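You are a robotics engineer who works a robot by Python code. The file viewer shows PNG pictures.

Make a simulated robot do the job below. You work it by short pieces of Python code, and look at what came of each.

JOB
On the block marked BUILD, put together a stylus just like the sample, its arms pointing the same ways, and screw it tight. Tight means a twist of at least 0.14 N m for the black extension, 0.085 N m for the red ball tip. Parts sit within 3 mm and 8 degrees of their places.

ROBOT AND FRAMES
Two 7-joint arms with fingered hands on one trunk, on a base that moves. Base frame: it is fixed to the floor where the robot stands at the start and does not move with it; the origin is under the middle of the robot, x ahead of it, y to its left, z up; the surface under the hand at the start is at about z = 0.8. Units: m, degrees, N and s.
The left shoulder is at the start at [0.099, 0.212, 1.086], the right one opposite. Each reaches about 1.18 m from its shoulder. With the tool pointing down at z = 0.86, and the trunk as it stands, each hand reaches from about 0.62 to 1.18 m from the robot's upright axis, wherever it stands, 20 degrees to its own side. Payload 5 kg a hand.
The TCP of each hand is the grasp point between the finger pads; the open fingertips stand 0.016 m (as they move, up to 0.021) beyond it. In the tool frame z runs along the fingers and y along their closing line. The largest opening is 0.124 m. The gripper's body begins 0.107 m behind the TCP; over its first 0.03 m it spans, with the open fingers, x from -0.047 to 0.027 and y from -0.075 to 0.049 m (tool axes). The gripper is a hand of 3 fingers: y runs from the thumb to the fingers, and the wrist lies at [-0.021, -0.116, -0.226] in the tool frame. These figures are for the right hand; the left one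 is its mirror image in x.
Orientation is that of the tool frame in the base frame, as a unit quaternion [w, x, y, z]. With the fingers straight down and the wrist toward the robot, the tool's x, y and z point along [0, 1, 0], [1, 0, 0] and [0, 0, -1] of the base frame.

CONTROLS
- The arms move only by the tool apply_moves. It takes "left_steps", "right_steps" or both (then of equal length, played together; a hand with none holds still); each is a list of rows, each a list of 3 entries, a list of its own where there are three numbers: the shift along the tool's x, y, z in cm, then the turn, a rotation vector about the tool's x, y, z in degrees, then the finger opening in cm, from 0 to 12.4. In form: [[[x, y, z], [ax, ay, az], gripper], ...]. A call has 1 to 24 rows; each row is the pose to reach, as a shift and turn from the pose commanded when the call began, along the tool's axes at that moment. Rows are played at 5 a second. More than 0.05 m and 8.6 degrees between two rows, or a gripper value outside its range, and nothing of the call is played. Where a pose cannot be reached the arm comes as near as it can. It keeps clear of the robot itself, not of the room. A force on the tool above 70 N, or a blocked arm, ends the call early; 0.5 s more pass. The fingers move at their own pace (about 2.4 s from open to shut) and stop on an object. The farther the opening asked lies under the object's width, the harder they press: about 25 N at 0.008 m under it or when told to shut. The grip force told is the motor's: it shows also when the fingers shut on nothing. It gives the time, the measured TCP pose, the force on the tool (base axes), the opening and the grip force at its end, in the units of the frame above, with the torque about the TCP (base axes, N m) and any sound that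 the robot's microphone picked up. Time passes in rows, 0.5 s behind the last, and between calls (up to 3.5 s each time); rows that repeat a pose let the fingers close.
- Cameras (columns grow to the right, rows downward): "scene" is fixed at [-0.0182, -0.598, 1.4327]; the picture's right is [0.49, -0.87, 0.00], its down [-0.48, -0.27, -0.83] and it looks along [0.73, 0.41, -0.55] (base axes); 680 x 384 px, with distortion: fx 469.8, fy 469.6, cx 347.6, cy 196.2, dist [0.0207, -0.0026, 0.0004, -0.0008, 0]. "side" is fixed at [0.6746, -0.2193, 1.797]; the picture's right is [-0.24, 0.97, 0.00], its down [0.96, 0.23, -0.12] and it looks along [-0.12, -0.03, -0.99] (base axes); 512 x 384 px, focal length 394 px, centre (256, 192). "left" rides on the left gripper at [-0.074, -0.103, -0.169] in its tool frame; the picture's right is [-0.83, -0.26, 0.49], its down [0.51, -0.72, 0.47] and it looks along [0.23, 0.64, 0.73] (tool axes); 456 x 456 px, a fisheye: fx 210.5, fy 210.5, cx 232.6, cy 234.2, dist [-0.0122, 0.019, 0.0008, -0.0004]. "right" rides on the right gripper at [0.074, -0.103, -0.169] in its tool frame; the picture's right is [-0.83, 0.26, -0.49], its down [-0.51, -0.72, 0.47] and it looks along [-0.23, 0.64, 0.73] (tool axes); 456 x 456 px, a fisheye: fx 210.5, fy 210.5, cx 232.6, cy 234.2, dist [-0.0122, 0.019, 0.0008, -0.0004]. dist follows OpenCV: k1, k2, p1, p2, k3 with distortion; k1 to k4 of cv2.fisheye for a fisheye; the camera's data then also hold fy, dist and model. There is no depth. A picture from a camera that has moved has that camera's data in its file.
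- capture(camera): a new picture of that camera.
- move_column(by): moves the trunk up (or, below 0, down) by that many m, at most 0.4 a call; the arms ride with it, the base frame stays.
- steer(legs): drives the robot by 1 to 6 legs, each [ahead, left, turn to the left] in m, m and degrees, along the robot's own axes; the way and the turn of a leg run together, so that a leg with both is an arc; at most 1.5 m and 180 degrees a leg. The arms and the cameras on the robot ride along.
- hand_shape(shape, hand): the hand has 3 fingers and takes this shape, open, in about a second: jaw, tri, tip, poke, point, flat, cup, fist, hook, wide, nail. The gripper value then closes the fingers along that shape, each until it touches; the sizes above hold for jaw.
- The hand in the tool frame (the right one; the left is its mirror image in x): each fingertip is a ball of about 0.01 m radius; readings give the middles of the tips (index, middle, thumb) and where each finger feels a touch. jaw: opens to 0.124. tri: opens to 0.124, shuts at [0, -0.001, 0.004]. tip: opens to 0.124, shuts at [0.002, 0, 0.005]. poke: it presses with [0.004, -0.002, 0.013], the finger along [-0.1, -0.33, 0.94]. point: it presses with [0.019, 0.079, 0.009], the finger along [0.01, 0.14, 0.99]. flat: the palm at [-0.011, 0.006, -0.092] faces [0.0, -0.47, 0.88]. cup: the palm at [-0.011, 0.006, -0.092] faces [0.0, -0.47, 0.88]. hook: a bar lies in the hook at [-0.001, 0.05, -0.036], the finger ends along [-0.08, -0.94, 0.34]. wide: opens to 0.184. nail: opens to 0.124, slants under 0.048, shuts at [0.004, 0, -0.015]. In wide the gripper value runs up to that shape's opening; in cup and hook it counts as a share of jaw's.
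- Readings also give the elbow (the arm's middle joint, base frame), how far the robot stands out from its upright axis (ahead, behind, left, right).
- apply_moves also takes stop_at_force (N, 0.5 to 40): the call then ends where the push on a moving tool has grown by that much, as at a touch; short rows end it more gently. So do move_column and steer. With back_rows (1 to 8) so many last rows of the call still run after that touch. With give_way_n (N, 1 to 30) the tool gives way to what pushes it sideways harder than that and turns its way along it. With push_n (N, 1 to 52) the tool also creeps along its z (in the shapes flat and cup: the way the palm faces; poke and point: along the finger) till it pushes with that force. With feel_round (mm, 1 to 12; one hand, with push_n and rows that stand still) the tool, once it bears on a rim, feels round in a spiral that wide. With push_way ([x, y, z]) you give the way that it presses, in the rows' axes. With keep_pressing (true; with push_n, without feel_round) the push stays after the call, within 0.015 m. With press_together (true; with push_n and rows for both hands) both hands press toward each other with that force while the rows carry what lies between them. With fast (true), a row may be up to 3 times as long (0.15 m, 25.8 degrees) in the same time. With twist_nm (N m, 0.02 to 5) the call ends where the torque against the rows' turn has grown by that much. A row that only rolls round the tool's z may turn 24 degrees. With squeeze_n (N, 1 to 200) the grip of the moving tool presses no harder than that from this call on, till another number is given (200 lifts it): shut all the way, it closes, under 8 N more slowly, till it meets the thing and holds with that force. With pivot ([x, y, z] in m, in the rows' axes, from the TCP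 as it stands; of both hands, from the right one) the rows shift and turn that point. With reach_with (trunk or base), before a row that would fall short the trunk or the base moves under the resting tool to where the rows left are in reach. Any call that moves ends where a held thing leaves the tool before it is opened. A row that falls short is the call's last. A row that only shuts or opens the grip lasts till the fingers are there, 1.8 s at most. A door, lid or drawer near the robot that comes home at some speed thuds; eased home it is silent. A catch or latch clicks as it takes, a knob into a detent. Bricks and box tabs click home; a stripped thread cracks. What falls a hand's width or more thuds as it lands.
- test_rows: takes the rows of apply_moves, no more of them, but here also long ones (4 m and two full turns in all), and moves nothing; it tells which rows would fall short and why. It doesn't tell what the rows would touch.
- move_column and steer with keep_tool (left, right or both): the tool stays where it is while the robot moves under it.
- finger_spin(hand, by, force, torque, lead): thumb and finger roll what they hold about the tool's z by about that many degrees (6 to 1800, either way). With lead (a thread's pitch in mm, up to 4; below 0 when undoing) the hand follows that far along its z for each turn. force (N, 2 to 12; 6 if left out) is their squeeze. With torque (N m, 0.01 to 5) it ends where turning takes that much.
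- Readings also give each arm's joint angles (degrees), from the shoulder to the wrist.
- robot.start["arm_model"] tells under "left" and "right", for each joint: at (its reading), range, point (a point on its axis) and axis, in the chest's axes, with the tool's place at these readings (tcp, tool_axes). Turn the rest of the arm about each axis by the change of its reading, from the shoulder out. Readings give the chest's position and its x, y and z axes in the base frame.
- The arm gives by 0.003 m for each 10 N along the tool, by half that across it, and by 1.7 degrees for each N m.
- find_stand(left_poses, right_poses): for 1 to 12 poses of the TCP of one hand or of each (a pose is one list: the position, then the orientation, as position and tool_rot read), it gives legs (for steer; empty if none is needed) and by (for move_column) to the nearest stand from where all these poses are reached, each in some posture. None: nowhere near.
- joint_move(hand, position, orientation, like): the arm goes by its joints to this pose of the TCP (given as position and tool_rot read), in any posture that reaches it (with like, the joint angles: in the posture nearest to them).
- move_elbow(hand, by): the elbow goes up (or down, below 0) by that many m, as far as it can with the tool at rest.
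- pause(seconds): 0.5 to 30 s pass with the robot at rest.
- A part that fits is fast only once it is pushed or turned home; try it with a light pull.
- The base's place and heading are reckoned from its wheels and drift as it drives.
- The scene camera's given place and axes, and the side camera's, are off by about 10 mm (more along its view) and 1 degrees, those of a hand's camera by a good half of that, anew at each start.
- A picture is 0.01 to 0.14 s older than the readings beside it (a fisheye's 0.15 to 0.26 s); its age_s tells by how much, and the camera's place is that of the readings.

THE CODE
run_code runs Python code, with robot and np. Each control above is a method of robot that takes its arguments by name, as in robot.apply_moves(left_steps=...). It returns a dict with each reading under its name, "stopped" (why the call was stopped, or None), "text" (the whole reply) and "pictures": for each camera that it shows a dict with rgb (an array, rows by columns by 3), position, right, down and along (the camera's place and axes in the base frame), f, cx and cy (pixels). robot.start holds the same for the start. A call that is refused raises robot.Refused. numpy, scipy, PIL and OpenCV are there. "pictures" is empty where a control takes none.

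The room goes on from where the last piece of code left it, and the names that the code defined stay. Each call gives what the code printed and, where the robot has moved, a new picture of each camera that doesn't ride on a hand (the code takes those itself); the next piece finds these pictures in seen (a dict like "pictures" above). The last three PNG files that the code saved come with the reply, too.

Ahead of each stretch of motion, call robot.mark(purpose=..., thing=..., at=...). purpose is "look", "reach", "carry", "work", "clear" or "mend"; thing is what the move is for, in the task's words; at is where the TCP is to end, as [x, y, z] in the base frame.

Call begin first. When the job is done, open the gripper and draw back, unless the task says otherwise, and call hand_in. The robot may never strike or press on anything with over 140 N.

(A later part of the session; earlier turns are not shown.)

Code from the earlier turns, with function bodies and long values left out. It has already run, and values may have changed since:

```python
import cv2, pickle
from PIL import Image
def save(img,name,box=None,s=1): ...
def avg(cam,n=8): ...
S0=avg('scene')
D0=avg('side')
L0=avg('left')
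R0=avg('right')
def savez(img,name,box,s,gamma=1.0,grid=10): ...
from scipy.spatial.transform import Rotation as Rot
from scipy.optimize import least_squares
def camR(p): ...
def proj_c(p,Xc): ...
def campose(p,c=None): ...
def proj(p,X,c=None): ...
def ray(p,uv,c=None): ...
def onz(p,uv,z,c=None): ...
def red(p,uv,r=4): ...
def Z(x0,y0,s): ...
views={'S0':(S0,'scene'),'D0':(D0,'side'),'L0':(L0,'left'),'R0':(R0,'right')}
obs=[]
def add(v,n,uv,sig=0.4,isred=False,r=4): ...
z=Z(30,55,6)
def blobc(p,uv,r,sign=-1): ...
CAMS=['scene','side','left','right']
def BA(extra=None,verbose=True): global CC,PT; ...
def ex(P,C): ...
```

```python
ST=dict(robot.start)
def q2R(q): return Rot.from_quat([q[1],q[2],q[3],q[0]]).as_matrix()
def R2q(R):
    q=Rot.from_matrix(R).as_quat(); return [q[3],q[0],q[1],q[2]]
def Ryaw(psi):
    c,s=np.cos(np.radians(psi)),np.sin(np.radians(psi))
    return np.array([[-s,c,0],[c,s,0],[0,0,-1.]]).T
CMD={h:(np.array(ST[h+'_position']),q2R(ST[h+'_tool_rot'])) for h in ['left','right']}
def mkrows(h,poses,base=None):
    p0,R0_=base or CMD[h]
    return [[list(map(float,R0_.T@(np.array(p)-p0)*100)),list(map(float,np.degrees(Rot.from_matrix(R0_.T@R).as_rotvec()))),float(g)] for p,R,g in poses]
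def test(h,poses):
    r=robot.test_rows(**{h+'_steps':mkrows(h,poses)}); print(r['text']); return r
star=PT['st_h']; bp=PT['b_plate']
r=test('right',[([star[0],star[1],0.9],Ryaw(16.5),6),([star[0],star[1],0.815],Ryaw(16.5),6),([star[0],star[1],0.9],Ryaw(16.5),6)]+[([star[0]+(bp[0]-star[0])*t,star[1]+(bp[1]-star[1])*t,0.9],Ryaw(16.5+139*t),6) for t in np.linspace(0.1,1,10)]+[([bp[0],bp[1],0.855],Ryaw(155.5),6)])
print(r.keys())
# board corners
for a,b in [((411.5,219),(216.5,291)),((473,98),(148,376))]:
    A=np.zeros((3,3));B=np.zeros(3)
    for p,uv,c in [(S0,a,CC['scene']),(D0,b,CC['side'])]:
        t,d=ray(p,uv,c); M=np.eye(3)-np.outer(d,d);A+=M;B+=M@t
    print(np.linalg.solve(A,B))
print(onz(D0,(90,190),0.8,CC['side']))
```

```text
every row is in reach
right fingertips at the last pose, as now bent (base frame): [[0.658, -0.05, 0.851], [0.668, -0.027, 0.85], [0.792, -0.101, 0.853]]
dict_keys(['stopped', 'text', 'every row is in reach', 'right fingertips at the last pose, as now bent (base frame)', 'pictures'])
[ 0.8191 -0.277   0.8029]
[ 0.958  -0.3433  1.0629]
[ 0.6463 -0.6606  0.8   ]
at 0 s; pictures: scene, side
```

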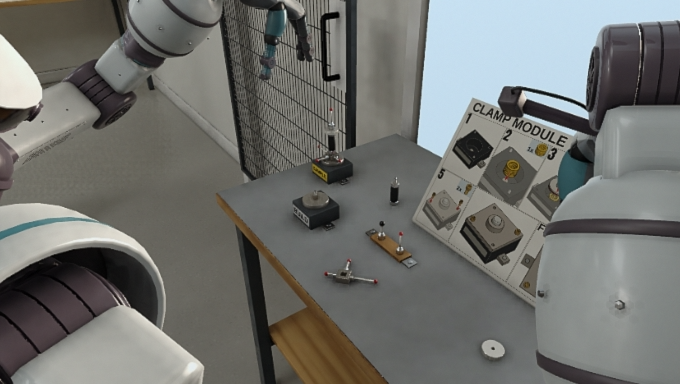

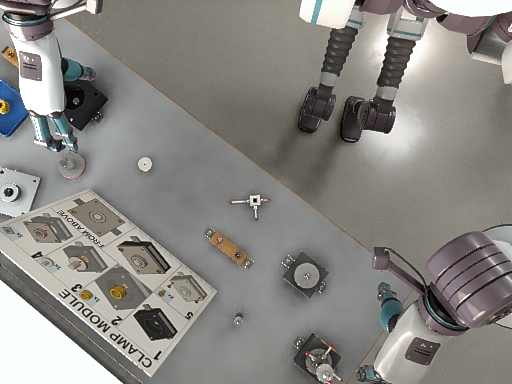

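```python
AM=robot.start['arm_model']
def fk(h,q,st=None):
    st=st or ST; m=AM[h]; Rc=np.array(st['chest axes']).T; pc=np.array(st['chest position'])
    R=np.eye(3);t=np.zeros(3);pts=[]
    for i in range(7):
        a=np.array(m['axis'][i]);a=a/np.linalg.norm(a);p=np.array(m['point'][i])
        pts.append(pc+Rc@(R@p+t))
        Ri=Rot.from_rotvec(a*np.radians(q[i]-m['at'][i])).as_matrix()
        t=t+R@(p-Ri@p);R=R@Ri
    return pc+Rc@(R@np.array(m['tcp'])+t),Rc@R@np.array(m['tool_axes']).T,np.array(pts)
print(fk('right',ST['right_joint angles']))
def ik(h,p,R,q0,w=1e-4):
    rg=np.array(AM[h]['range']); q0=np.clip(q0,rg[:,0]+.01,rg[:,1]-.01)
    def f(q):
        P_,R_,_=fk(h,q); return np.r_[(P_-p)*10,Rot.from_matrix(R_@R.T).as_rotvec(),(q-q0)*w]
    s=least_squares(f,q0,bounds=(rg[:,0],rg[:,1])); return s.x,np.linalg.norm(s.fun[:6])
q=np.array(ST['right_joint angles'])
p0=np.array(ST['right_position'])
for t in np.linspace(0,1,8): q,e=ik('right',p0+(np.array([star[0],star[1],0.81])-p0)*t,Ryaw(16.5*t),q)
print(q.round(0),e,fk('right',q)[2][[3,5]].ravel())
for t in np.linspace(0,1,15):
    q,e=ik('right',np.array([star[0]+(bp[0]-star[0])*t,star[1]+(bp[1]-star[1])*t,0.88]),Ryaw(16.5+139*t),q); print(round(16.5+139*t),q.round(0),round(e,4),fk('right',q)[2][[3,5]].ravel())
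print(fk('left',ST['left_joint angles'])[2])
```

```text
(array([ 0.5139, -0.5976,  1.091 ]), array([[-0.0009,  1.    , -0.0002],
       [ 1.    ,  0.0009,  0.0009],
       [ 0.0009, -0.0002, -1.    ]]), array([[ 0.0999, -0.1291,  1.0872],
       [ 0.0999, -0.2128,  1.0872],
       [ 0.097 , -0.3509,  1.048 ],
       [ 0.1145, -0.6806,  0.9817],
       [ 0.2119, -0.6845,  1.0901],
       [ 0.3982, -0.6193,  1.3166],
       [ 0.4313, -0.6192,  1.2725]]))
[ -9. 114.  30. 140.  49. -47.  71.] 2.821680125619963e-05 [ 0.2688 -0.6439  1.2131  0.4686 -0.2905  1.0355]
16 [  1. 112.  32. 141.  63. -50.  63.] 0.0 [ 0.2399 -0.6478  1.2334  0.4686 -0.2905  1.1055]
26 [  0. 114.  32. 138.  69. -43.  50.] 0.0 [ 0.2491 -0.6419  1.2414  0.4904 -0.296   1.1055]
36 [ -1. 116.  32. 134.  78. -37.  35.] 0.0 [ 0.2626 -0.6339  1.2497  0.515  -0.2994  1.1055]
46 [ -5. 118.  35. 131.  90. -34.  17.] 0.0 [ 0.2796 -0.6269  1.2499  0.5419 -0.3002  1.1055]
56 [-10. 119.  41. 127. 102. -34.  -2.] 0.0 [ 0.2994 -0.6215  1.24    0.5709 -0.2981  1.1055]
66 [-16. 120.  47. 122. 113. -37. -20.] 0.0 [ 0.3219 -0.6144  1.2273  0.6012 -0.2927  1.1055]
76 [-22. 122.  53. 118. 121. -42. -35.] 0.0 [ 0.3463 -0.6038  1.216   0.6323 -0.2839  1.1055]
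86 [-26. 125.  58. 113. 128. -47. -47.] 0.0 [ 0.372  -0.5895  1.2067  0.6636 -0.2716  1.1055]
96 [-30. 128.  62. 109. 133. -53. -58.] 0.0 [ 0.3982 -0.5715  1.1992  0.6946 -0.2557  1.1055]
106 [-33. 131.  65. 104. 136. -59. -68.] 0.0 [ 0.4241 -0.5503  1.193   0.7245 -0.2365  1.1055]
116 [-36. 135.  67.  99. 138. -66. -77.] 0.0 [ 0.4491 -0.5261  1.1878  0.7529 -0.2141  1.1055]
126 [-37. 139.  69.  94. 140. -73. -85.] 0.0 [ 0.4726 -0.4992  1.1834  0.7792 -0.1889  1.1055]
136 [-39. 144.  70.  89. 140. -79. -93.] 0.0 [ 0.4941 -0.4703  1.1795  0.8029 -0.1613  1.1055]
146 [-43. 147.  75.  85. 137. -87. -99.] 0.0 [ 0.5142 -0.4443  1.1581  0.8238 -0.1316  1.1055]
156 [ -52.  147.   90.   84.  127.  -94. -102.] 0.0981 [ 0.5205 -0.4433  1.0999  0.8246 -0.1211  1.1092]
[[0.0999 0.1268 1.0872]
 [0.0999 0.2106 1.0872]
 [0.2336 0.2616 1.0752]
 [0.557  0.3556 1.0701]
 [0.6135 0.2582 1.1628]
 [0.6594 0.034  1.3571]
 [0.6925 0.034  1.3132]]
at 0 s; pictures: none, as the robot has not moved
```

```python
rng=np.random.default_rng(0)
def scan(h,p,psi,n=60):
    rg=np.array(AM[h]['range']);S=[]
    for i in range(n):
        q,e=ik(h,np.array(p),Ryaw(psi),rng.uniform(rg[:,0],rg[:,1]),1e-6)
        if e<1e-3: S.append((np.minimum(q-rg[:,0],rg[:,1]-q).min(),q,fk(h,q)[2][3]))
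    S.sort(key=lambda a:a[2][2]); 
    for m,q,e in S[::max(1,len(S)//12)]: print(round(m),q.round(0),e)
scan('right',[bp[0],bp[1],0.855],155.5)
for psi in [160,170,180]:
    r=test('right',[([star[0],star[1],0.9],Ryaw(16.5),6),([star[0],star[1],0.815],Ryaw(16.5),6),([star[0],star[1],0.9],Ryaw(16.5),6)]+[([star[0]+(bp[0]-star[0])*t,star[1]+(bp[1]-star[1])*t,0.9],Ryaw(16.5+(psi-16.5)*t),6) for t in np.linspace(0.1,1,10)]+[([bp[0],bp[1],0.855],Ryaw(psi),6)])
```

```text
0 [ 107.   25.  -60.   80.  108. -115.  -94.] [ 0.5275 -0.389   0.9594]
0 [ 107.   25.  -60.   80.  108. -115.  -94.] [ 0.5275 -0.389   0.9594]
0 [ 107.   25.  -60.   80.  108. -115.  -94.] [ 0.5275 -0.389   0.9594]
0 [ 107.   25.  -60.   80.  108. -115.  -94.] [ 0.5275 -0.389   0.9594]
0 [ 107.   25.  -60.   80.  108. -115.  -94.] [ 0.5275 -0.389   0.9594]
0 [ 107.   25.  -60.   80.  108. -115.  -94.] [ 0.5275 -0.389   0.9594]
0 [ 107.   25.  -60.   80.  108. -115.  -94.] [ 0.5275 -0.389   0.9594]
0 [ 107.   25.  -60.   80.  108. -115.  -94.] [ 0.5275 -0.389   0.9594]
0 [ 107.   25.  -60.   80.  108. -115.  -94.] [ 0.5275 -0.389   0.9594]
0 [107.  25. -60.  80. -72. 115.  86.] [ 0.5275 -0.3891  0.9596]
0 [107.  25. -60.  80. -72. 115.  86.] [ 0.5275 -0.3891  0.9596]
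0 [107.  25. -60.  80. -72. 115.  86.] [ 0.5275 -0.3891  0.9596]
4 [ 111.   27.  -66.   80.  111. -111.  -95.] [ 0.5294 -0.3999  0.9834]
7 [114.  28. -72.  80. -65. 108.  83.] [ 0.5309 -0.4085  1.0084]
11 [119.  29. -79.  80. -61. 104.  81.] [ 0.5321 -0.4151  1.0373]
14 [123.  30. -86.  80. -57. 101.  79.] [ 0.5329 -0.4184  1.0649]
16 [ 125.   30.  -88.   80.  125.  -99. -102.] [ 0.5331 -0.4188  1.0759]
16 [126.  30. -90.  80. -54.  99.  78.] [ 0.5331 -0.419   1.0832]
18 [ 128.   30.  -94.   80.  128.  -97. -104.] [ 0.5332 -0.4183  1.1016]
25 [ 145.   25. -122.   80.  -33.   85.   64.] [ 0.5292 -0.3853  1.2142]
23 [ 146.   24. -124.   80.  -31.   85.   63.] [ 0.5286 -0.381   1.2218]
21 [ 147.   23. -126.   80.  -30.   84.   62.] [ 0.5281 -0.3767  1.2287]
3 [ 156.   15. -144.   80.  -14.   79.   50.] [ 0.5196 -0.3171  1.295 ]
every row is in reach
right fingertips at the last pose, as now bent (base frame): [[0.657, -0.056, 0.851], [0.664, -0.032, 0.85], [0.794, -0.096, 0.853]]
every row is in reach
right fingertips at the last pose, as now bent (base frame): [[0.655, -0.068, 0.851], [0.659, -0.043, 0.85], [0.798, -0.084, 0.853]]
every row is in reach
right fingertips at the last pose, as now bent (base frame): [[0.656, -0.081, 0.851], [0.655, -0.056, 0.85], [0.799, -0.072, 0.853]]
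at 0 s; pictures: scene, side
```

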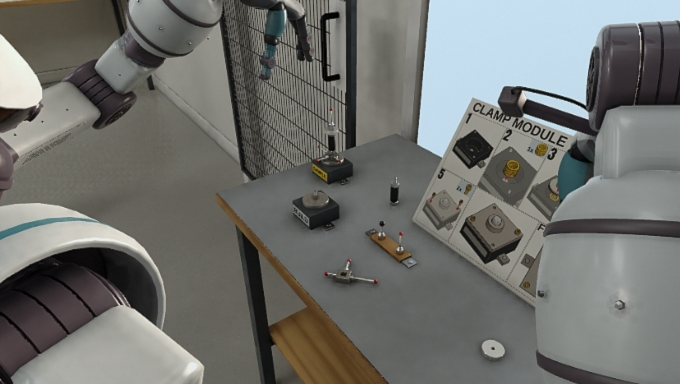

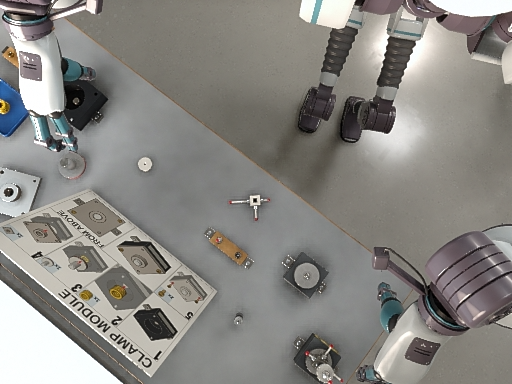

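```python
from scipy.spatial.transform import Slerp
from scipy.interpolate import PchipInterpolator
GR={'left':12.36,'right':12.38}
LOG=[]
def yawof(R): return np.degrees(np.arctan2(R[1,1],R[0,1]))
def meas(h): return np.array(ST[h+'_position']),q2R(ST[h+'_tool_rot'])
def upd(r,hs=('right',),show=True):
    for k,v in r.items():
        if k not in('pictures','text'): ST[k]=v
    LOG.append({k:v for k,v in r.items() if k!='pictures'})
    if show:
        print('t',r.get('clock'),'stopped:',r['stopped'])
        for h in hs:
            p,R=meas(h); print(h,'p',p,'cmd',CMD[h][0],'yaw %.2f'%yawof(R),'z',R[:,2],'F',ST[h+'_ft_force'],'M',ST[h+'_moment'],'w',ST[h+'_gripper_width'],'grip',ST[h+'_finger_force'])
            print('  tips',ST[h+'_fingertips'],'q',ST[h+'_joint angles'],'elbow',ST[h+'_elbow'])
        ex_={k:v for k,v in r.items() if k not in robot.start}
        if ex_: print(ex_)
def path(h,wps,dmax=0.04,amax=7.5,n=None,ease=True):
    # wps: list of (pos,yaw,grip); smooth curve from the commanded pose
    p0,R0_=CMD[h]; y0=yawof(R0_); y0+=360*np.round((wps[0][1]-y0)/360)
    A=np.array([np.r_[p0,y0,GR[h]]]+[np.r_[w[0],w[1],w[2]] for w in wps])
    d=np.maximum(np.maximum(np.linalg.norm(np.diff(A[:,:3],axis=0),axis=1)/dmax,np.abs(np.diff(A[:,3]))/amax),1e-3)
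    s=np.r_[0,np.cumsum(d)]; f=PchipInterpolator(s,A) if len(s)>2 else (lambda t:A[0]+np.outer(np.atleast_1d(t)/s[-1],A[1]-A[0]))
    ss=np.linspace(0,s[-1],400);B=f(ss); dd=np.maximum(np.linalg.norm(np.diff(B[:,:3],axis=0),axis=1)/dmax,np.abs(np.diff(B[:,3]))/amax)+1e-9
    L=np.r_[0,np.cumsum(dd)]
    N=n or int(np.ceil(L[-1]+(1 if ease else 0)))
    w=np.ones(N)
    if ease and N>2: w[0]=w[-1]=0.5
    u=np.cumsum(w)/w.sum()*L[-1]
    B=f(np.interp(u,L,ss))
    return [(b[:3],Ryaw(b[3]),float(np.clip(b[4],0,12.4))) for b in B]
def play(h,poses,sync=False,show=True,**kw):
    r=robot.apply_moves(**{h+'_steps':mkrows(h,poses)},**kw)
    CMD[h]=(np.array(poses[-1][0],float),poses[-1][1]); GR[h]=poses[-1][2]
    upd(r,(h,),False)
    if r['stopped'] or sync: CMD[h]=meas(h)
    LOG.pop(); upd(r,(h,),show); return r
def shot(cam,name,n=6):
    p=avg(cam,n); p['st']={k:v for k,v in ST.items()}; views[name]=(p,cam); return p
tgt=np.array([0.5725,-0.2333,0.812])
robot.mark(purpose='reach',thing='star with three arms',at=list(map(float,tgt)))
r=play('right',path('right',[([0.568,-0.262,0.925],15,6.5)]))
print(r['text'])
R1=shot('right','R1')
savez(R1['rgb'],'a.png',(0,0,456,456),2,0.8,50)
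```

```text
t 2.8 stopped: None
right p [ 0.5662 -0.2627  0.9245] cmd [ 0.568 -0.262  0.925] yaw 15.11 z [ 0.0004 -0.0028 -1.    ] F [-0.1, -0.4, 0.3] M [0.01, 0.0, 0.02] w 0.0693 grip 0.0
  tips [[0.0076, 0.043, 0.0054], [-0.0151, 0.0426, 0.0048], [0.0002, -0.0462, 0.0044]] q [13.6, 109.4, 26.5, 140.4, 73.2, -53.0, 55.1] elbow [0.1973, -0.6572, 1.2348]
{"right joints allow a turn about the tool's z of": [120.0, -220.0]}
clock: 2.8
left_position: [0.7732, 0.0139, 1.131]
left_tool_rot: [0.0, 0.708, 0.707, 0.001]
left_ft_force: [0.2, -0.9, 0.4]
left_moment: [0.01, 0.0, -0.01]
left_gripper_width: 0.1236
left_finger_force: 0.1
left_shape: jaw
left_fingertips: [[-0.0087, 0.0711, 0.0039], [0.0161, 0.0707, 0.0042], [-0.0002, -0.0722, 0.0023]]
left_joint angles: [121.1, 20.8, -48.0, 100.2, 51.7, -115.2, 55.6]
left_elbow: [0.5562, 0.3542, 1.0722]
right_position: [0.5662, -0.2627, 0.9245]
right_tool_rot: [0.001, 0.608, 0.794, -0.001]
right_ft_force: [-0.1, -0.4, 0.3]
right_moment: [0.01, 0.0, 0.02]
right_gripper_width: 0.0693
right_finger_force: 0.0
right_shape: jaw
right_fingertips: [[0.0076, 0.043, 0.0054], [-0.0151, 0.0426, 0.0048], [0.0002, -0.0462, 0.0044]]
right_joint angles: [13.6, 109.4, 26.5, 140.4, 73.2, -53.0, 55.1]
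right_elbow: [0.1973, -0.6572, 1.2348]
right joints allow a turn about the tool's z of: [120.0, -220.0]
trunk travel left (down, up): [-0.275, 0.288]
robot x, y, heading: [-0.0022, -0.0022, 0.1]
stands out: [0.87, 0.297, 0.446, 0.749]
chest position: [0.0836, -0.0016, 1.0986]
chest axes: [[0.8073, 0.0002, -0.5901], [0.0001, 1.0, 0.0004], [0.5901, -0.0004, 0.8073]]
at 3 s; pictures: scene, side, a.png
```

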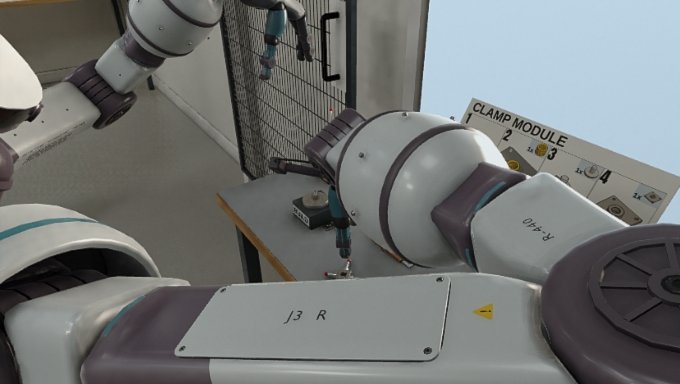

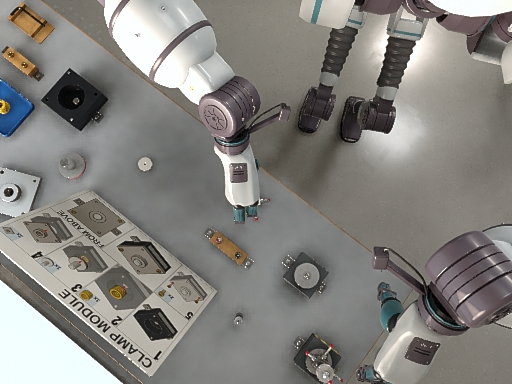

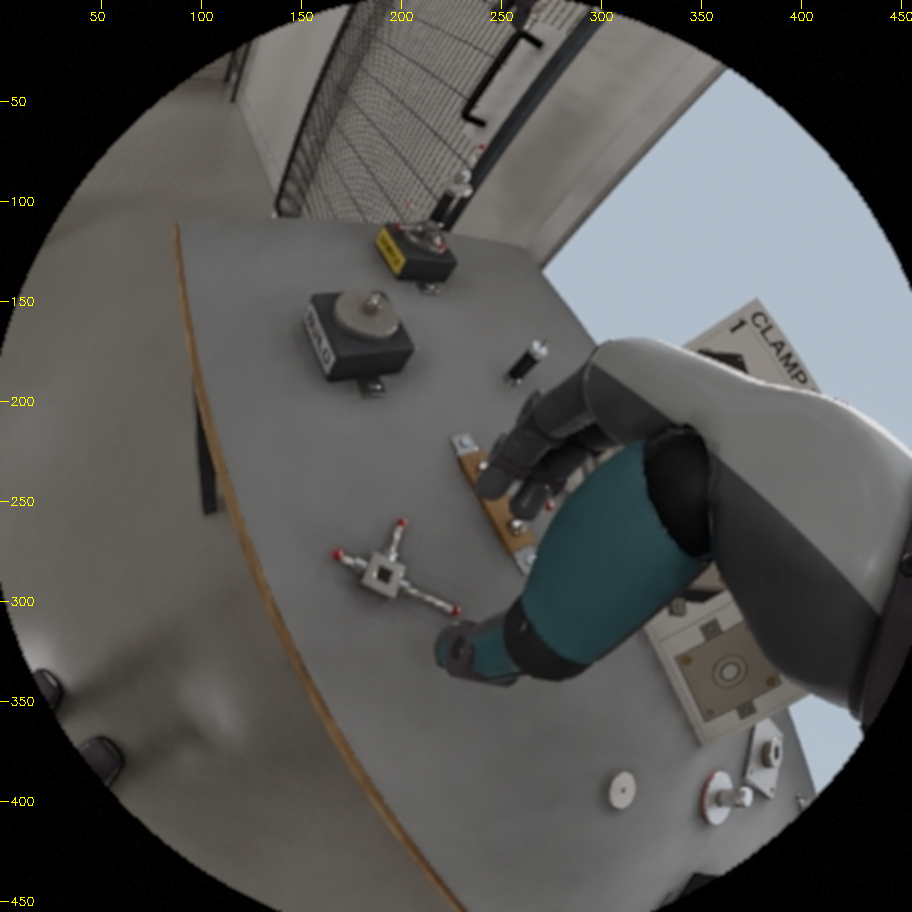

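```python
CAMT={'right':np.array([0.074,-0.103,-0.169]),'left':np.array([-0.074,-0.103,-0.169])}
CAMRT={};
for h,p in [('right',R0),('left',L0)]:
    Rt=q2R(robot.start[h+'_tool_rot']); CAMRT[h]=Rt.T@camR(p); CAMT[h]=Rt.T@(p['position']-np.array(robot.start[h+'_position']))
print(CAMT,CAMRT)
def tcp_of(p,h):
    Rt=camR(p)@CAMRT[h].T; return p['position']-Rt@CAMT[h],Rt
print(tcp_of(R1,'right'),yawof(tcp_of(R1,'right')[1]))
def overlay(p,name,box,s,pts=None,c=None,gamma=0.8,lines=None,circ=None):
    x0,y0,x1,y1=box
    savez(p['rgb'],name,box,s,gamma)
    im=np.array(Image.open(name))
    T=lambda uv:(uv-np.array([x0,y0])+.5)*s
    for X in (pts if pts is not None else []):
        u=T(proj(p,X,c)[0]); cv2.drawMarker(im,(int(u[0]),int(u[1])),(0,255,0),cv2.MARKER_CROSS,9,1)
    for Lx in (lines or []):
        u=T(proj(p,np.array(Lx),c)); cv2.polylines(im,[(u*16).astype(np.int32)],False,(0,255,255),1,cv2.LINE_AA,4)
    for X,rad in (circ or []):
        R_,t=campose(p,c); d=X-t; d/=np.linalg.norm(d); a=np.cross(d,[0,0,1.]);a/=np.linalg.norm(a);b=np.cross(d,a)
        th=np.linspace(0,2*np.pi,40); u=T(proj(p,X+rad*(np.outer(np.cos(th),a)+np.outer(np.sin(th),b)),c)); cv2.polylines(im,[(u*16).astype(np.int32)],False,(255,0,255),1,cv2.LINE_AA,4)
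    Image.fromarray(im).save(name)
def tipsW(p,h):
    t,Rt=tcp_of(p,h); return [t+Rt@np.array(x) for x in p['st'][h+'_fingertips']]
overlay(R1,'a.png',(155,215,290,350),7,PT.values(),CC['right'],circ=[(x,0.01) for x in tipsW(R1,'right')])
overlay(R1,'b.png',(140,65,285,210),7,PT.values(),CC['right'])
```

```text
{'right': array([ 0.0744, -0.1032, -0.1691]), 'left': array([-0.0752, -0.1033, -0.1692])} {'right': array([[-0.831 , -0.5061, -0.2311],
       [ 0.2616, -0.722 ,  0.6405],
       [-0.491 ,  0.4718,  0.7324]]), 'left': array([[-0.8311,  0.5055,  0.2318],
       [-0.2613, -0.7229,  0.6396],
       [ 0.4909,  0.4711,  0.7329]])}
(array([ 0.5675, -0.2628,  0.9246]), array([[-0.2614,  0.9652,  0.0022],
       [ 0.9652,  0.2615, -0.0043],
       [-0.0047,  0.001 , -1.    ]])) 15.156180708791005
at 3 s; pictures: a.png, b.png
```

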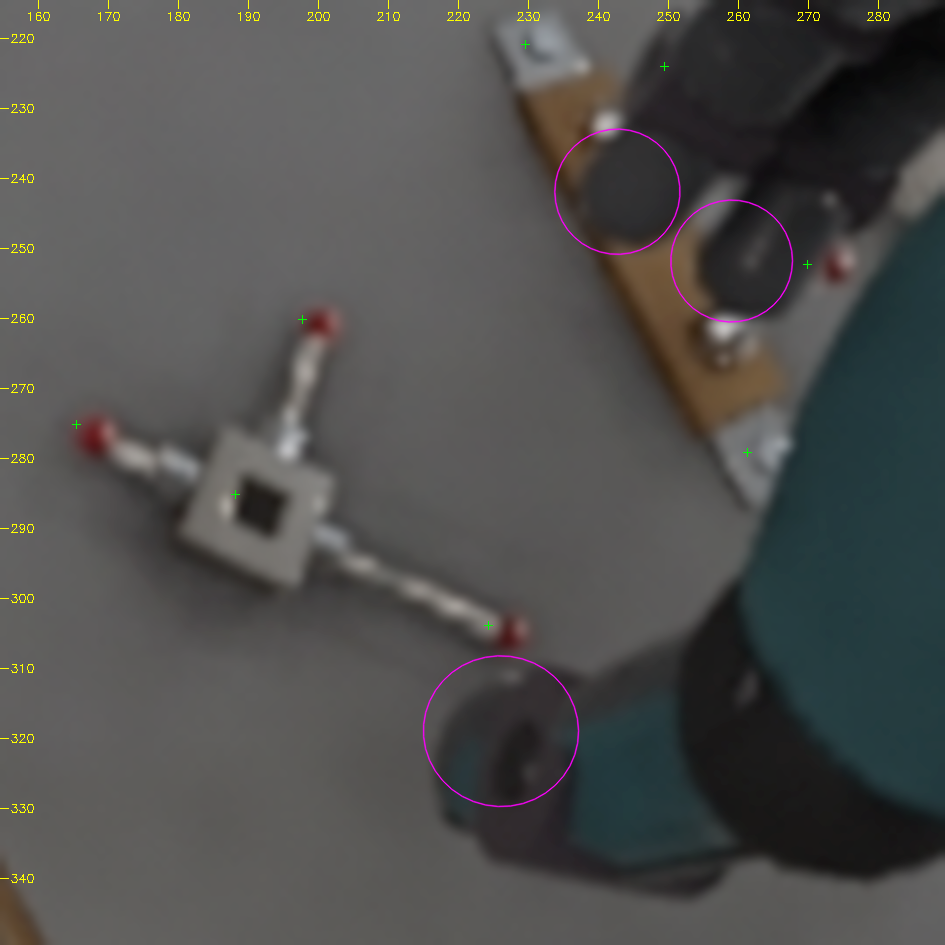

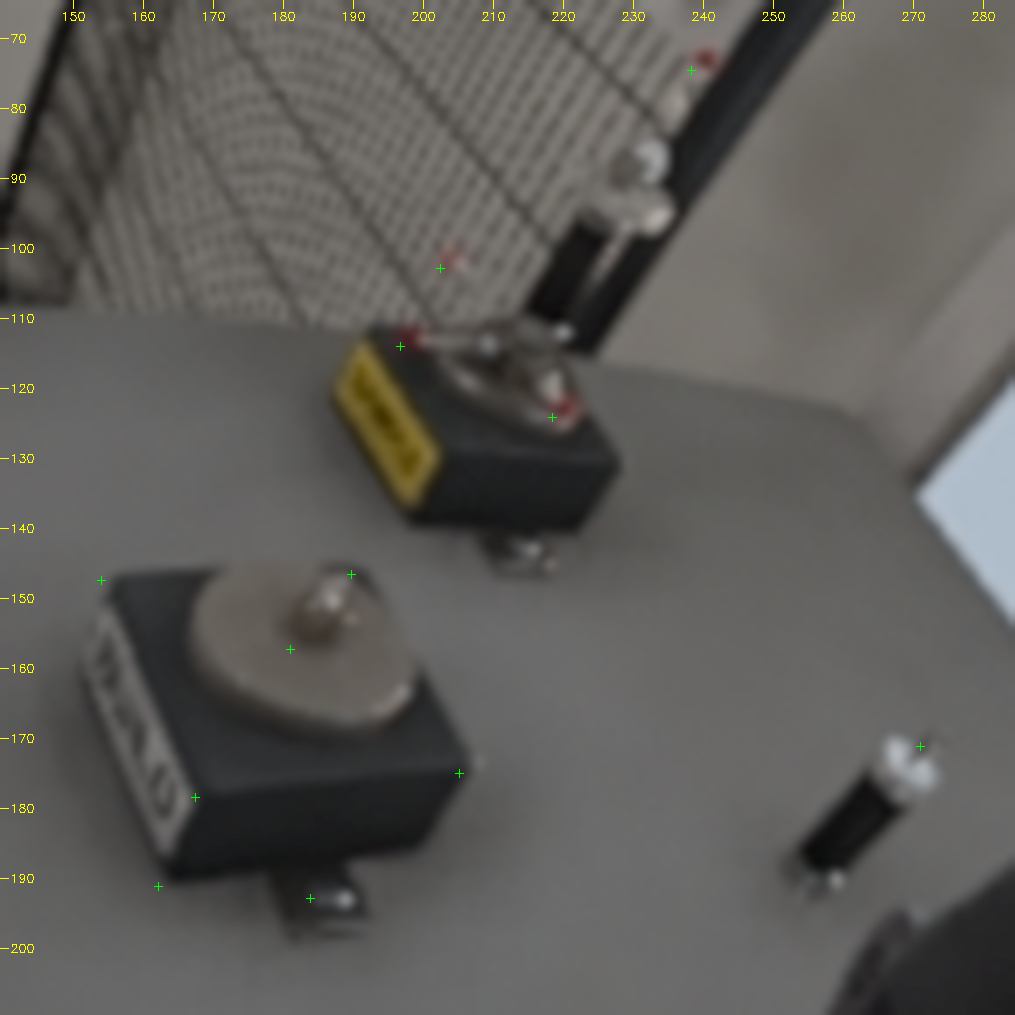

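```python
CAMT={'right':np.array([0.074,-0.103,-0.169]),'left':np.array([-0.074,-0.103,-0.169])}
z=Z(155,215,7)
for n,XY in dict(st_s=(98,437),st_m=(321,325),st_l=(511,632),tipball=(838,265)).items(): add('R1',n,z(*XY),0.25,True,4)
for n,XY in dict(st_h=(260,507),rk2=(542,44)).items(): add('R1',n,z(*XY),0.5)
z=Z(140,65,7)
for n,XY in dict(sa_top=(706,60),sa_l=(450,259),sa_m=(412,337),sa_s=(566,409)).items(): add('R1',n,z(*XY),0.3,True,3)
for n,XY in dict(b_left=(113,577),b_near=(208,792),b_right=(472,764),b_nearb=(170,881),ext_top=(935,742)).items(): add('R1',n,z(*XY),0.7)
add('R1','disc',blobc(R1,(311,394.5),2),0.4)
toolobs=[('R1',np.array([0.0085,0.0428,0.005]),Z(155,215,7)(637,188),1.2),('R1',np.array([-0.0158,0.0428,0.005]),Z(155,215,7)(755,262),1.2)]
def BA(extra=None,verbose=True,show=None):
    global PT,CC,VC
    names=sorted({o[1] for o in obs}); X0=[]
    for n in names:
        if n in PT: X0.append(PT[n]); continue
        A=np.zeros((3,3));b=np.zeros(3);k=0
        for v,m,uv,s in obs:
            if m==n:
                t,d=ray(views[v][0],uv,CC[views[v][1]]); M=np.eye(3)-np.outer(d,d); A+=M;b+=M@t;k+=1; last=(v,uv)
        X0.append(np.linalg.solve(A,b) if k>1 else onz(views[last[0]][0],last[1],0.82))
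    sg={'scene':[.008,.008,.014]+[np.radians(.8)]*3,'side':[.008,.008,.014]+[np.radians(.8)]*3,'left':[.004]*3+[np.radians(.45)]*3,'right':[.004]*3+[np.radians(.45)]*3}
    byv={}
    for o in obs: byv.setdefault(o[0],[]).append(o)
    hv=[v for v in byv if views[v][1] in('left','right')]; n0=24+6*len(hv)
    def un(x):
        C={c:x[6*i:6*i+6] for i,c in enumerate(CAMS)}
        dV={v:x[24+6*i:30+6*i] for i,v in enumerate(hv)}
        V={v:C[views[v][1]]+dV.get(v,0) for v in byv}
        return C,dV,V,{n:x[n0+3*i:n0+3+3*i] for i,n in enumerate(names)}
    def res(x):
        C,dV,V,Pt=un(x); r=[]
        for v,os_ in byv.items():
            r.append(((proj(views[v][0],np.array([Pt[o[1]] for o in os_]),V[v])-np.array([o[2] for o in os_]))/np.array([o[3] for o in os_])[:,None]).ravel())
        for c in CAMS: r.append(C[c]/sg[c])
        for v in hv: r.append(dV[v]/np.array([.0005]*3+[np.radians(.12)]*3))
        for v,X,uv,s in toolobs:
            p,h=views[v]; t,Rt=tcp_of(p,h); r.append((proj(p,t+Rt@X,C[h])[0]-uv)/s)
        if extra: r.append(np.array(extra(Pt,C)))
        return np.concatenate(r)
    s=least_squares(res,np.r_[np.concatenate([CC[c] for c in CAMS]),np.zeros(6*len(hv)),np.ravel(X0)],x_scale=0.001,loss='soft_l1',f_scale=2,max_nfev=40)
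    CC,dV,VC,PT=un(s.x)
    cov=np.linalg.pinv(s.jac.T@s.jac); sd=np.sqrt(np.diag(cov))
    if verbose:
        for i,c in enumerate(CAMS): print(c,CC[c][:3]*1000,np.degrees(CC[c][3:]),'sd',(sd[6*i:6*i+3]*1000).round(1))
        for v in hv: print(' ',v,(dV[v][:3]*1000).round(2),np.degrees(dV[v][3:]).round(2))
        for i,n in enumerate(names):
            if show is None or n.startswith(show): print(n,PT[n],(sd[n0+3*i:n0+3+3*i]*1000).round(1))
    for v,n,uv,sg_ in obs:
        e=proj(views[v][0],PT[n],VC[v])[0]-uv
        if np.abs(e).max()>2.2*sg_: print('resid',v,n,e)
BA(ex)
overlay(R1,'a.png',(155,215,290,350),7,PT.values(),VC['R1'],circ=[(x,0.01) for x in tipsW(R1,'right')])
```

```text
scene [-0.2975 -4.2358  4.5018] [ 0.7271 -1.0206  0.0234] sd [4.2 4.  3.1]
side [ 4.941   1.9116 -9.838 ] [0.6732 0.3148 0.1708] sd [5.4 5.6 3.4]
left [ 6.9407 -0.715  -4.9196] [ 0.0517  0.1644 -0.0714] sd [2.6 2.4 3.2]
right [-4.9995  0.7834  3.3388] [-0.2753 -0.443  -0.1858] sd [1.2 1.4 3.2]
  L0 [ 0.08 -0.01 -0.07] [ 0.    0.01 -0.01]
  R0 [ 0.03  0.   -0.1 ] [ 0.07 -0.04 -0.03]
  R1 [-0.06 -0.04  0.16] [-0.08  0.02  0.02]
b_back [ 0.7712 -0.0562  0.8429] [3.3 1.9 3.3]
b_left [ 0.6995 -0.0245  0.8428] [3.1 1.9 3.2]
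b_lug [ 0.6984 -0.1227  0.8095] [3.1 1.8 3.3]
b_near [ 0.667  -0.0958  0.8429] [3.  1.7 3.2]
b_nearb [ 0.6671 -0.0958  0.8091] [3.  1.7 3.5]
b_plate [ 0.7196 -0.0756  0.8511] [3.1 1.8 3.4]
b_right [ 0.7371 -0.1277  0.8429] [3.2 1.7 3.2]
blk [ 0.7122 -0.2477  0.8511] [3.  1.6 3.2]
disc [ 0.5437 -0.5357  0.8099] [2.8 1.7 3.3]
ext_top [ 0.8577 -0.2101  0.876 ] [3.6 1.9 3.4]
rk1 [ 0.6745 -0.332   0.8094] [3.  1.6 3.3]
rk2 [ 0.7261 -0.2193  0.8095] [3.1 1.6 3.3]
sa_l [0.9299 0.052  0.8629] [4.1 2.4 3.6]
sa_m [0.8609 0.0131 0.8628] [3.7 2.2 3.5]
sa_s [ 0.8894 -0.0381  0.8628] [3.7 2.1 3.5]
sa_top [ 0.9045 -0.0066  0.9896] [3.8 2.1 3.1]
st_h [ 0.569  -0.2384  0.818 ] [2.7 1.4 3.3]
st_l [ 0.5874 -0.2986  0.8123] [2.7 1.4 3.2]
st_m [ 0.6139 -0.2247  0.8126] [2.8 1.4 3.2]
st_s [ 0.5588 -0.205   0.8125] [2.6 1.4 3.2]
tipball [ 0.6876 -0.3024  0.8601] [2.9 1.4 3. ]
resid D0 tipball [ 0.7829 -0.0324]
resid L0 b_right [0.1438 1.3215]
resid R0 tipball [ 1.0843 -0.2937]
at 3 s; pictures: a.png
```

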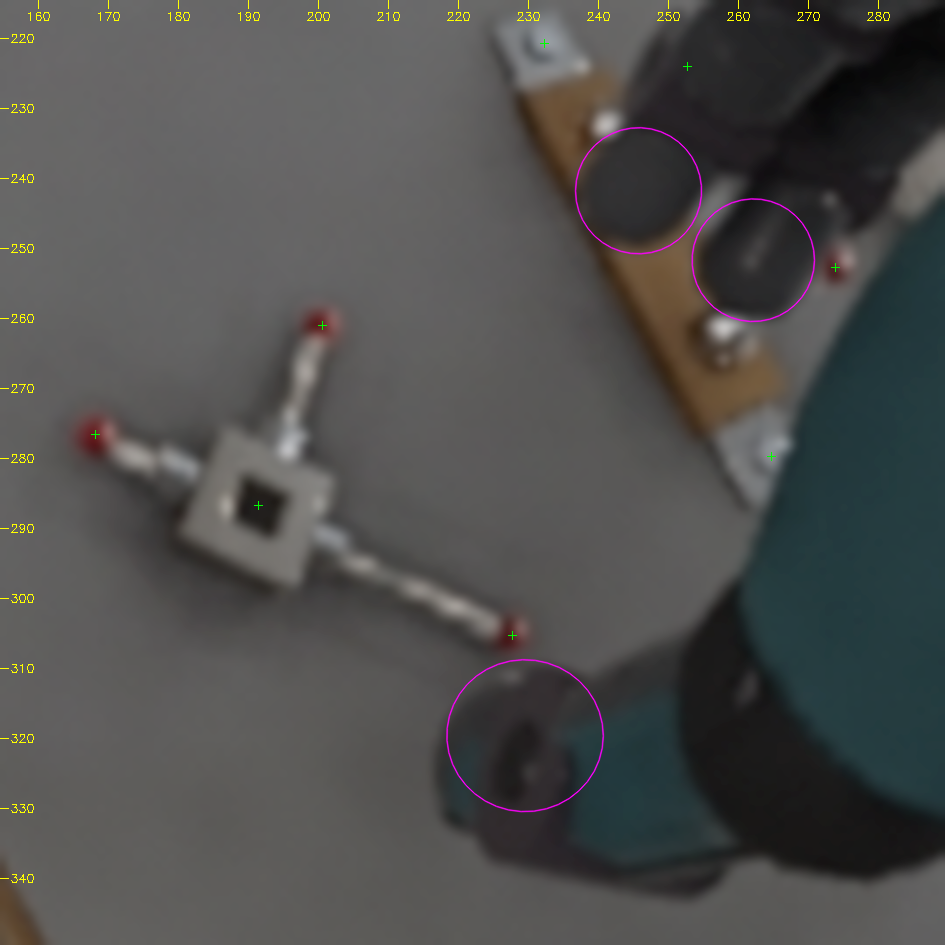

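```python
z=Z(155,215,7)
for quad in [[(224,424),(337,480),(298,587),(181,530)],[(247,474),(291,492),(275,538),(233,519)]]:
    Q=np.array([onz(R1,z(*a),PT['st_h'][2],VC['R1']) for a in quad]); print(Q.mean(0),[round(np.linalg.norm(Q[i]-Q[i-1])*1000,1) for i in range(4)])
def ang(v): return np.degrees(np.arctan2(v[1],v[0]))
print('star',ang(PT['st_s']-PT['st_l'])-90,'sample',ang(PT['sa_s']-PT['sa_l'])+270,'block',ang(PT['b_left']-PT['b_near'])+90,ang(PT['b_back']-PT['b_right'])+90,ang(PT['b_near']-PT['b_right']))
savez(R1['rgb'],'a.png',(160,250,240,315),13,0.7)
savez(R1['rgb'],'b.png',(162,138,208,174),20,0.7)
savez(S0['rgb'],'c.png',(298,184,334,212),24,0.8)
```

```text
[ 0.5695 -0.2387  0.818 ] [np.float64(24.6), np.float64(26.1), np.float64(25.0), np.float64(25.9)]
[ 0.5695 -0.2389  0.818 ] [np.float64(10.1), np.float64(9.8), np.float64(10.6), np.float64(9.3)]
star 16.986825314534386 sample 155.7683225813198 block 155.54560665823482 154.47362872897816 155.52640826235628
at 3 s; pictures: a.png, b.png, c.png
```

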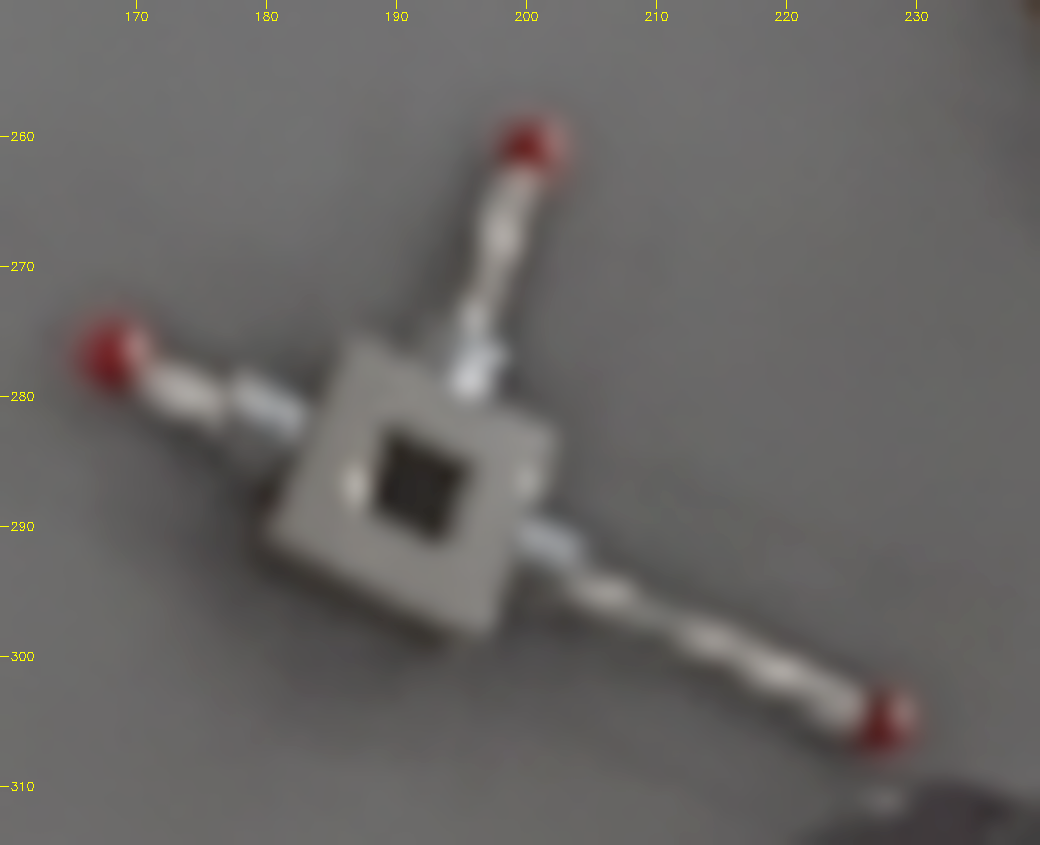

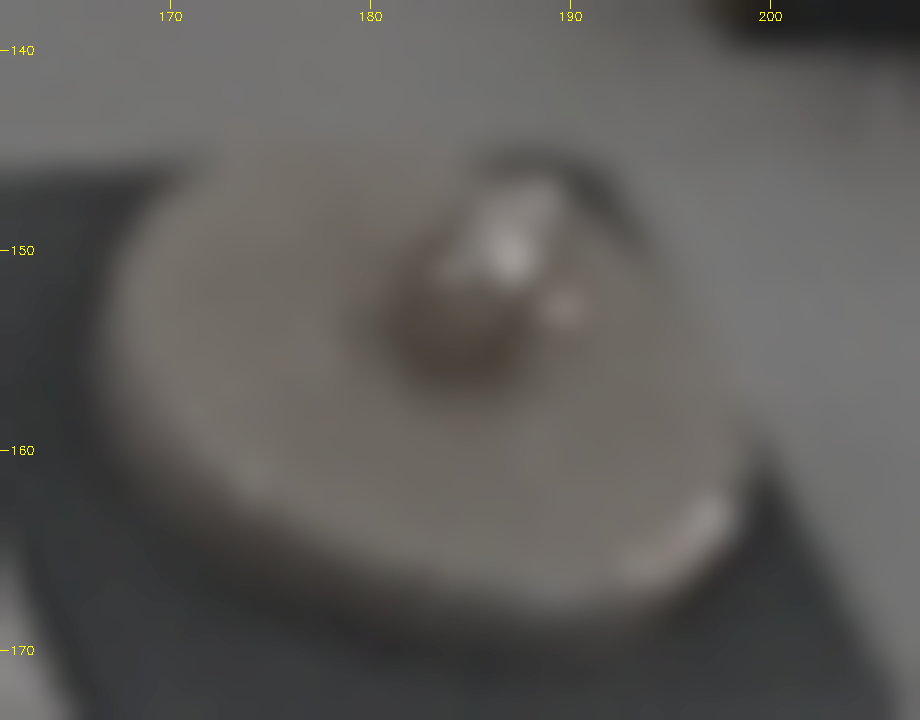

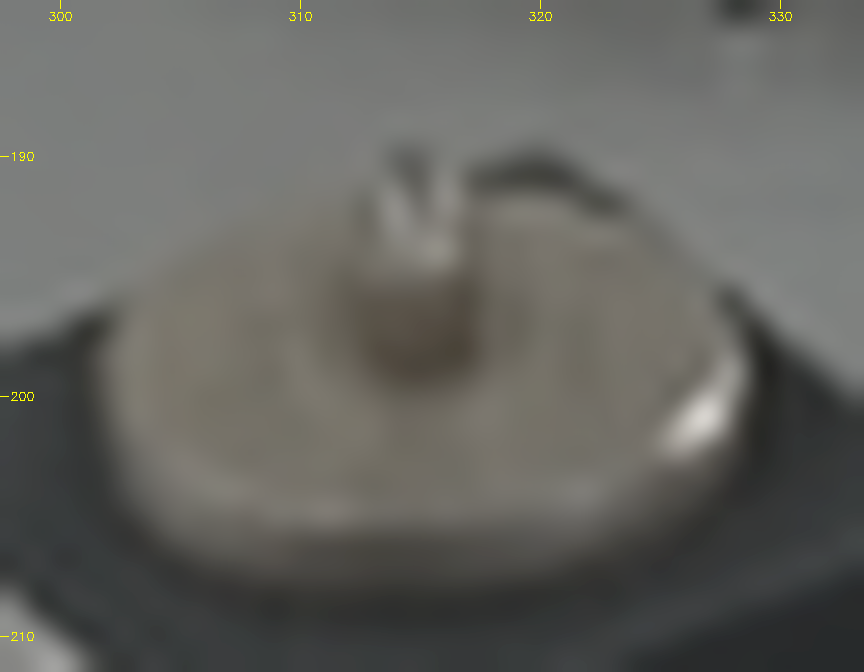

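```python
def tool_at(obj,psi,off):  # TCP so that obj lies at tool-frame offset off
    return np.array(obj)-Ryaw(psi)@np.array(off)
hub=np.array([0.5693,-0.2385,0.818])
g=tool_at(hub,17,[-0.004,0,0]); print(g)
r=play('right',path('right',[([g[0],g[1]-0.002,0.875],17,4.6),([g[0],g[1],0.848],17,4.2)],dmax=0.025))
R2=shot('right','R2'); print(tcp_of(R2,'right')[0])
overlay(R2,'a.png',(165,210,300,345),7,PT.values(),CC['right'],circ=[(x,0.0095) for x in tipsW(R2,'right')])
savez(R2['rgb'],'b.png',(0,0,456,456),2,0.8,50)
```

```text
[ 0.5681 -0.2347  0.818 ]
t 4.3 stopped: None
right p [ 0.5656 -0.2348  0.8469] cmd [ 0.5681 -0.2347  0.848 ] yaw 16.74 z [ 0.0016 -0.0012 -1.    ] F [0.1, 0.1, 0.2] M [-0.03, -0.02, -0.03] w 0.0414 grip 0.0
  tips [[0.0077, 0.0299, 0.0051], [-0.0163, 0.0316, 0.0054], [0.0, -0.0321, 0.0034]] q [-0.1, 114.2, 27.3, 141.8, 56.4, -47.3, 67.8] elbow [0.2519, -0.6415, 1.2371]
{"right joints allow a turn about the tool's z of": [20.0, -30.0]}
[ 0.5647 -0.2342  0.848 ]
at 4 s; pictures: scene, side, a.png, b.png
```

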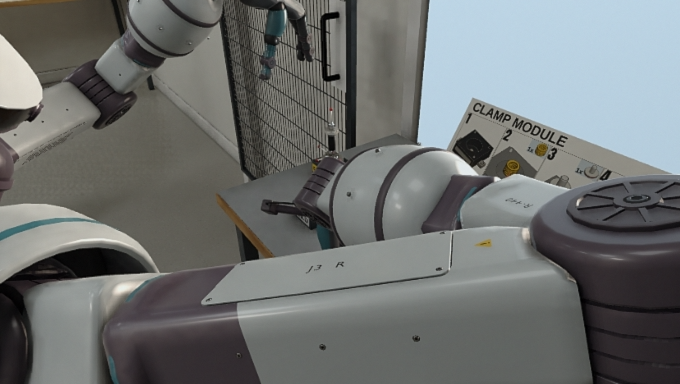

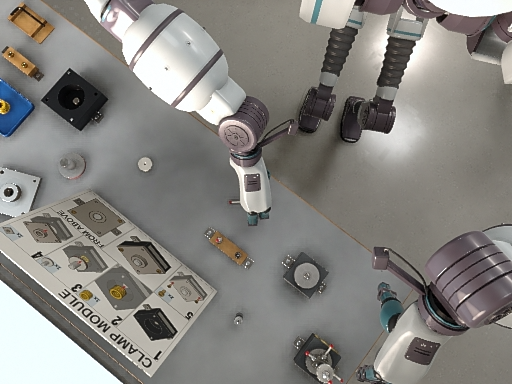

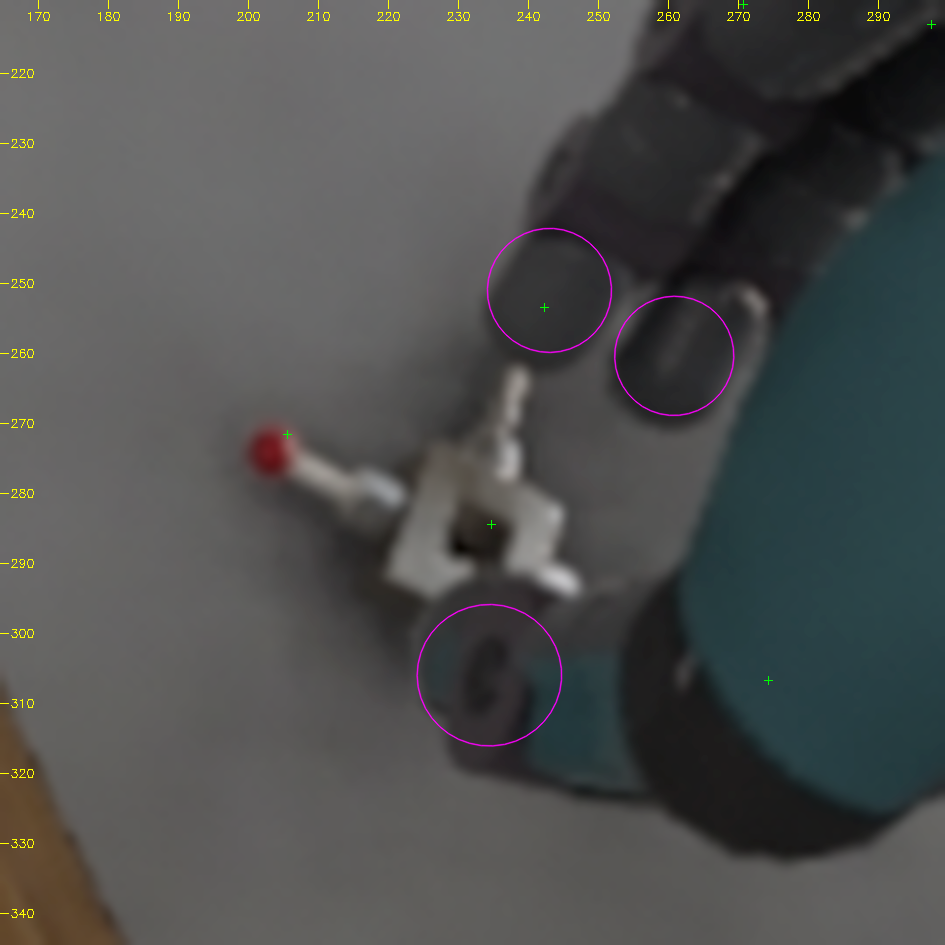

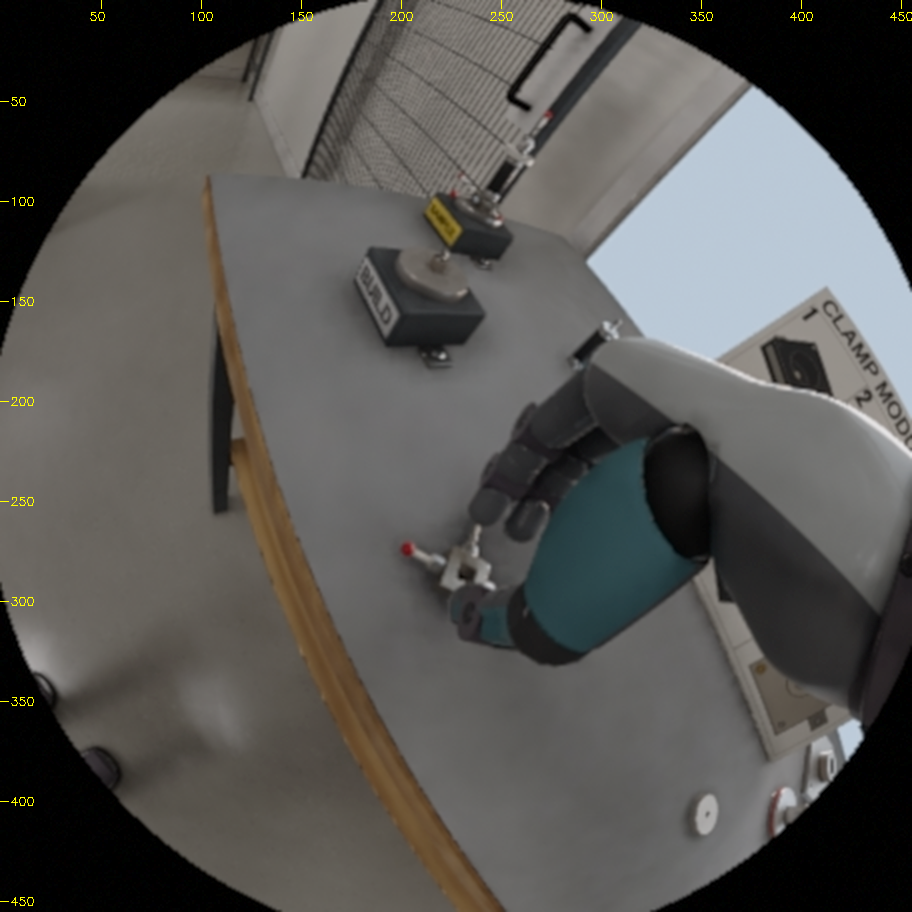

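```python
for i in range(3):
    r=robot.capture(camera='right'); p=r['pictures']['right']; print(p['position'],p['along'],p['age_s'],tcp_of(p,'right')[0]); 
print(r['text'])
overlay(R2,'a.png',(170,45,320,190),7,PT.values(),CC['right'])
overlay(R2,'b.png',(330,385,380,430),12,PT.values(),CC['right'])
```

```text
[ 0.4446 -0.1927  1.0168] [ 0.6806 -0.038  -0.7317] 0.232 [ 0.5647 -0.2342  0.848 ]
[ 0.4446 -0.1927  1.0168] [ 0.6806 -0.038  -0.7317] 0.232 [ 0.5647 -0.2342  0.848 ]
[ 0.4446 -0.1927  1.0168] [ 0.6806 -0.038  -0.7317] 0.232 [ 0.5647 -0.2342  0.848 ]
taken
at 4 s; pictures: a.png, b.png
```

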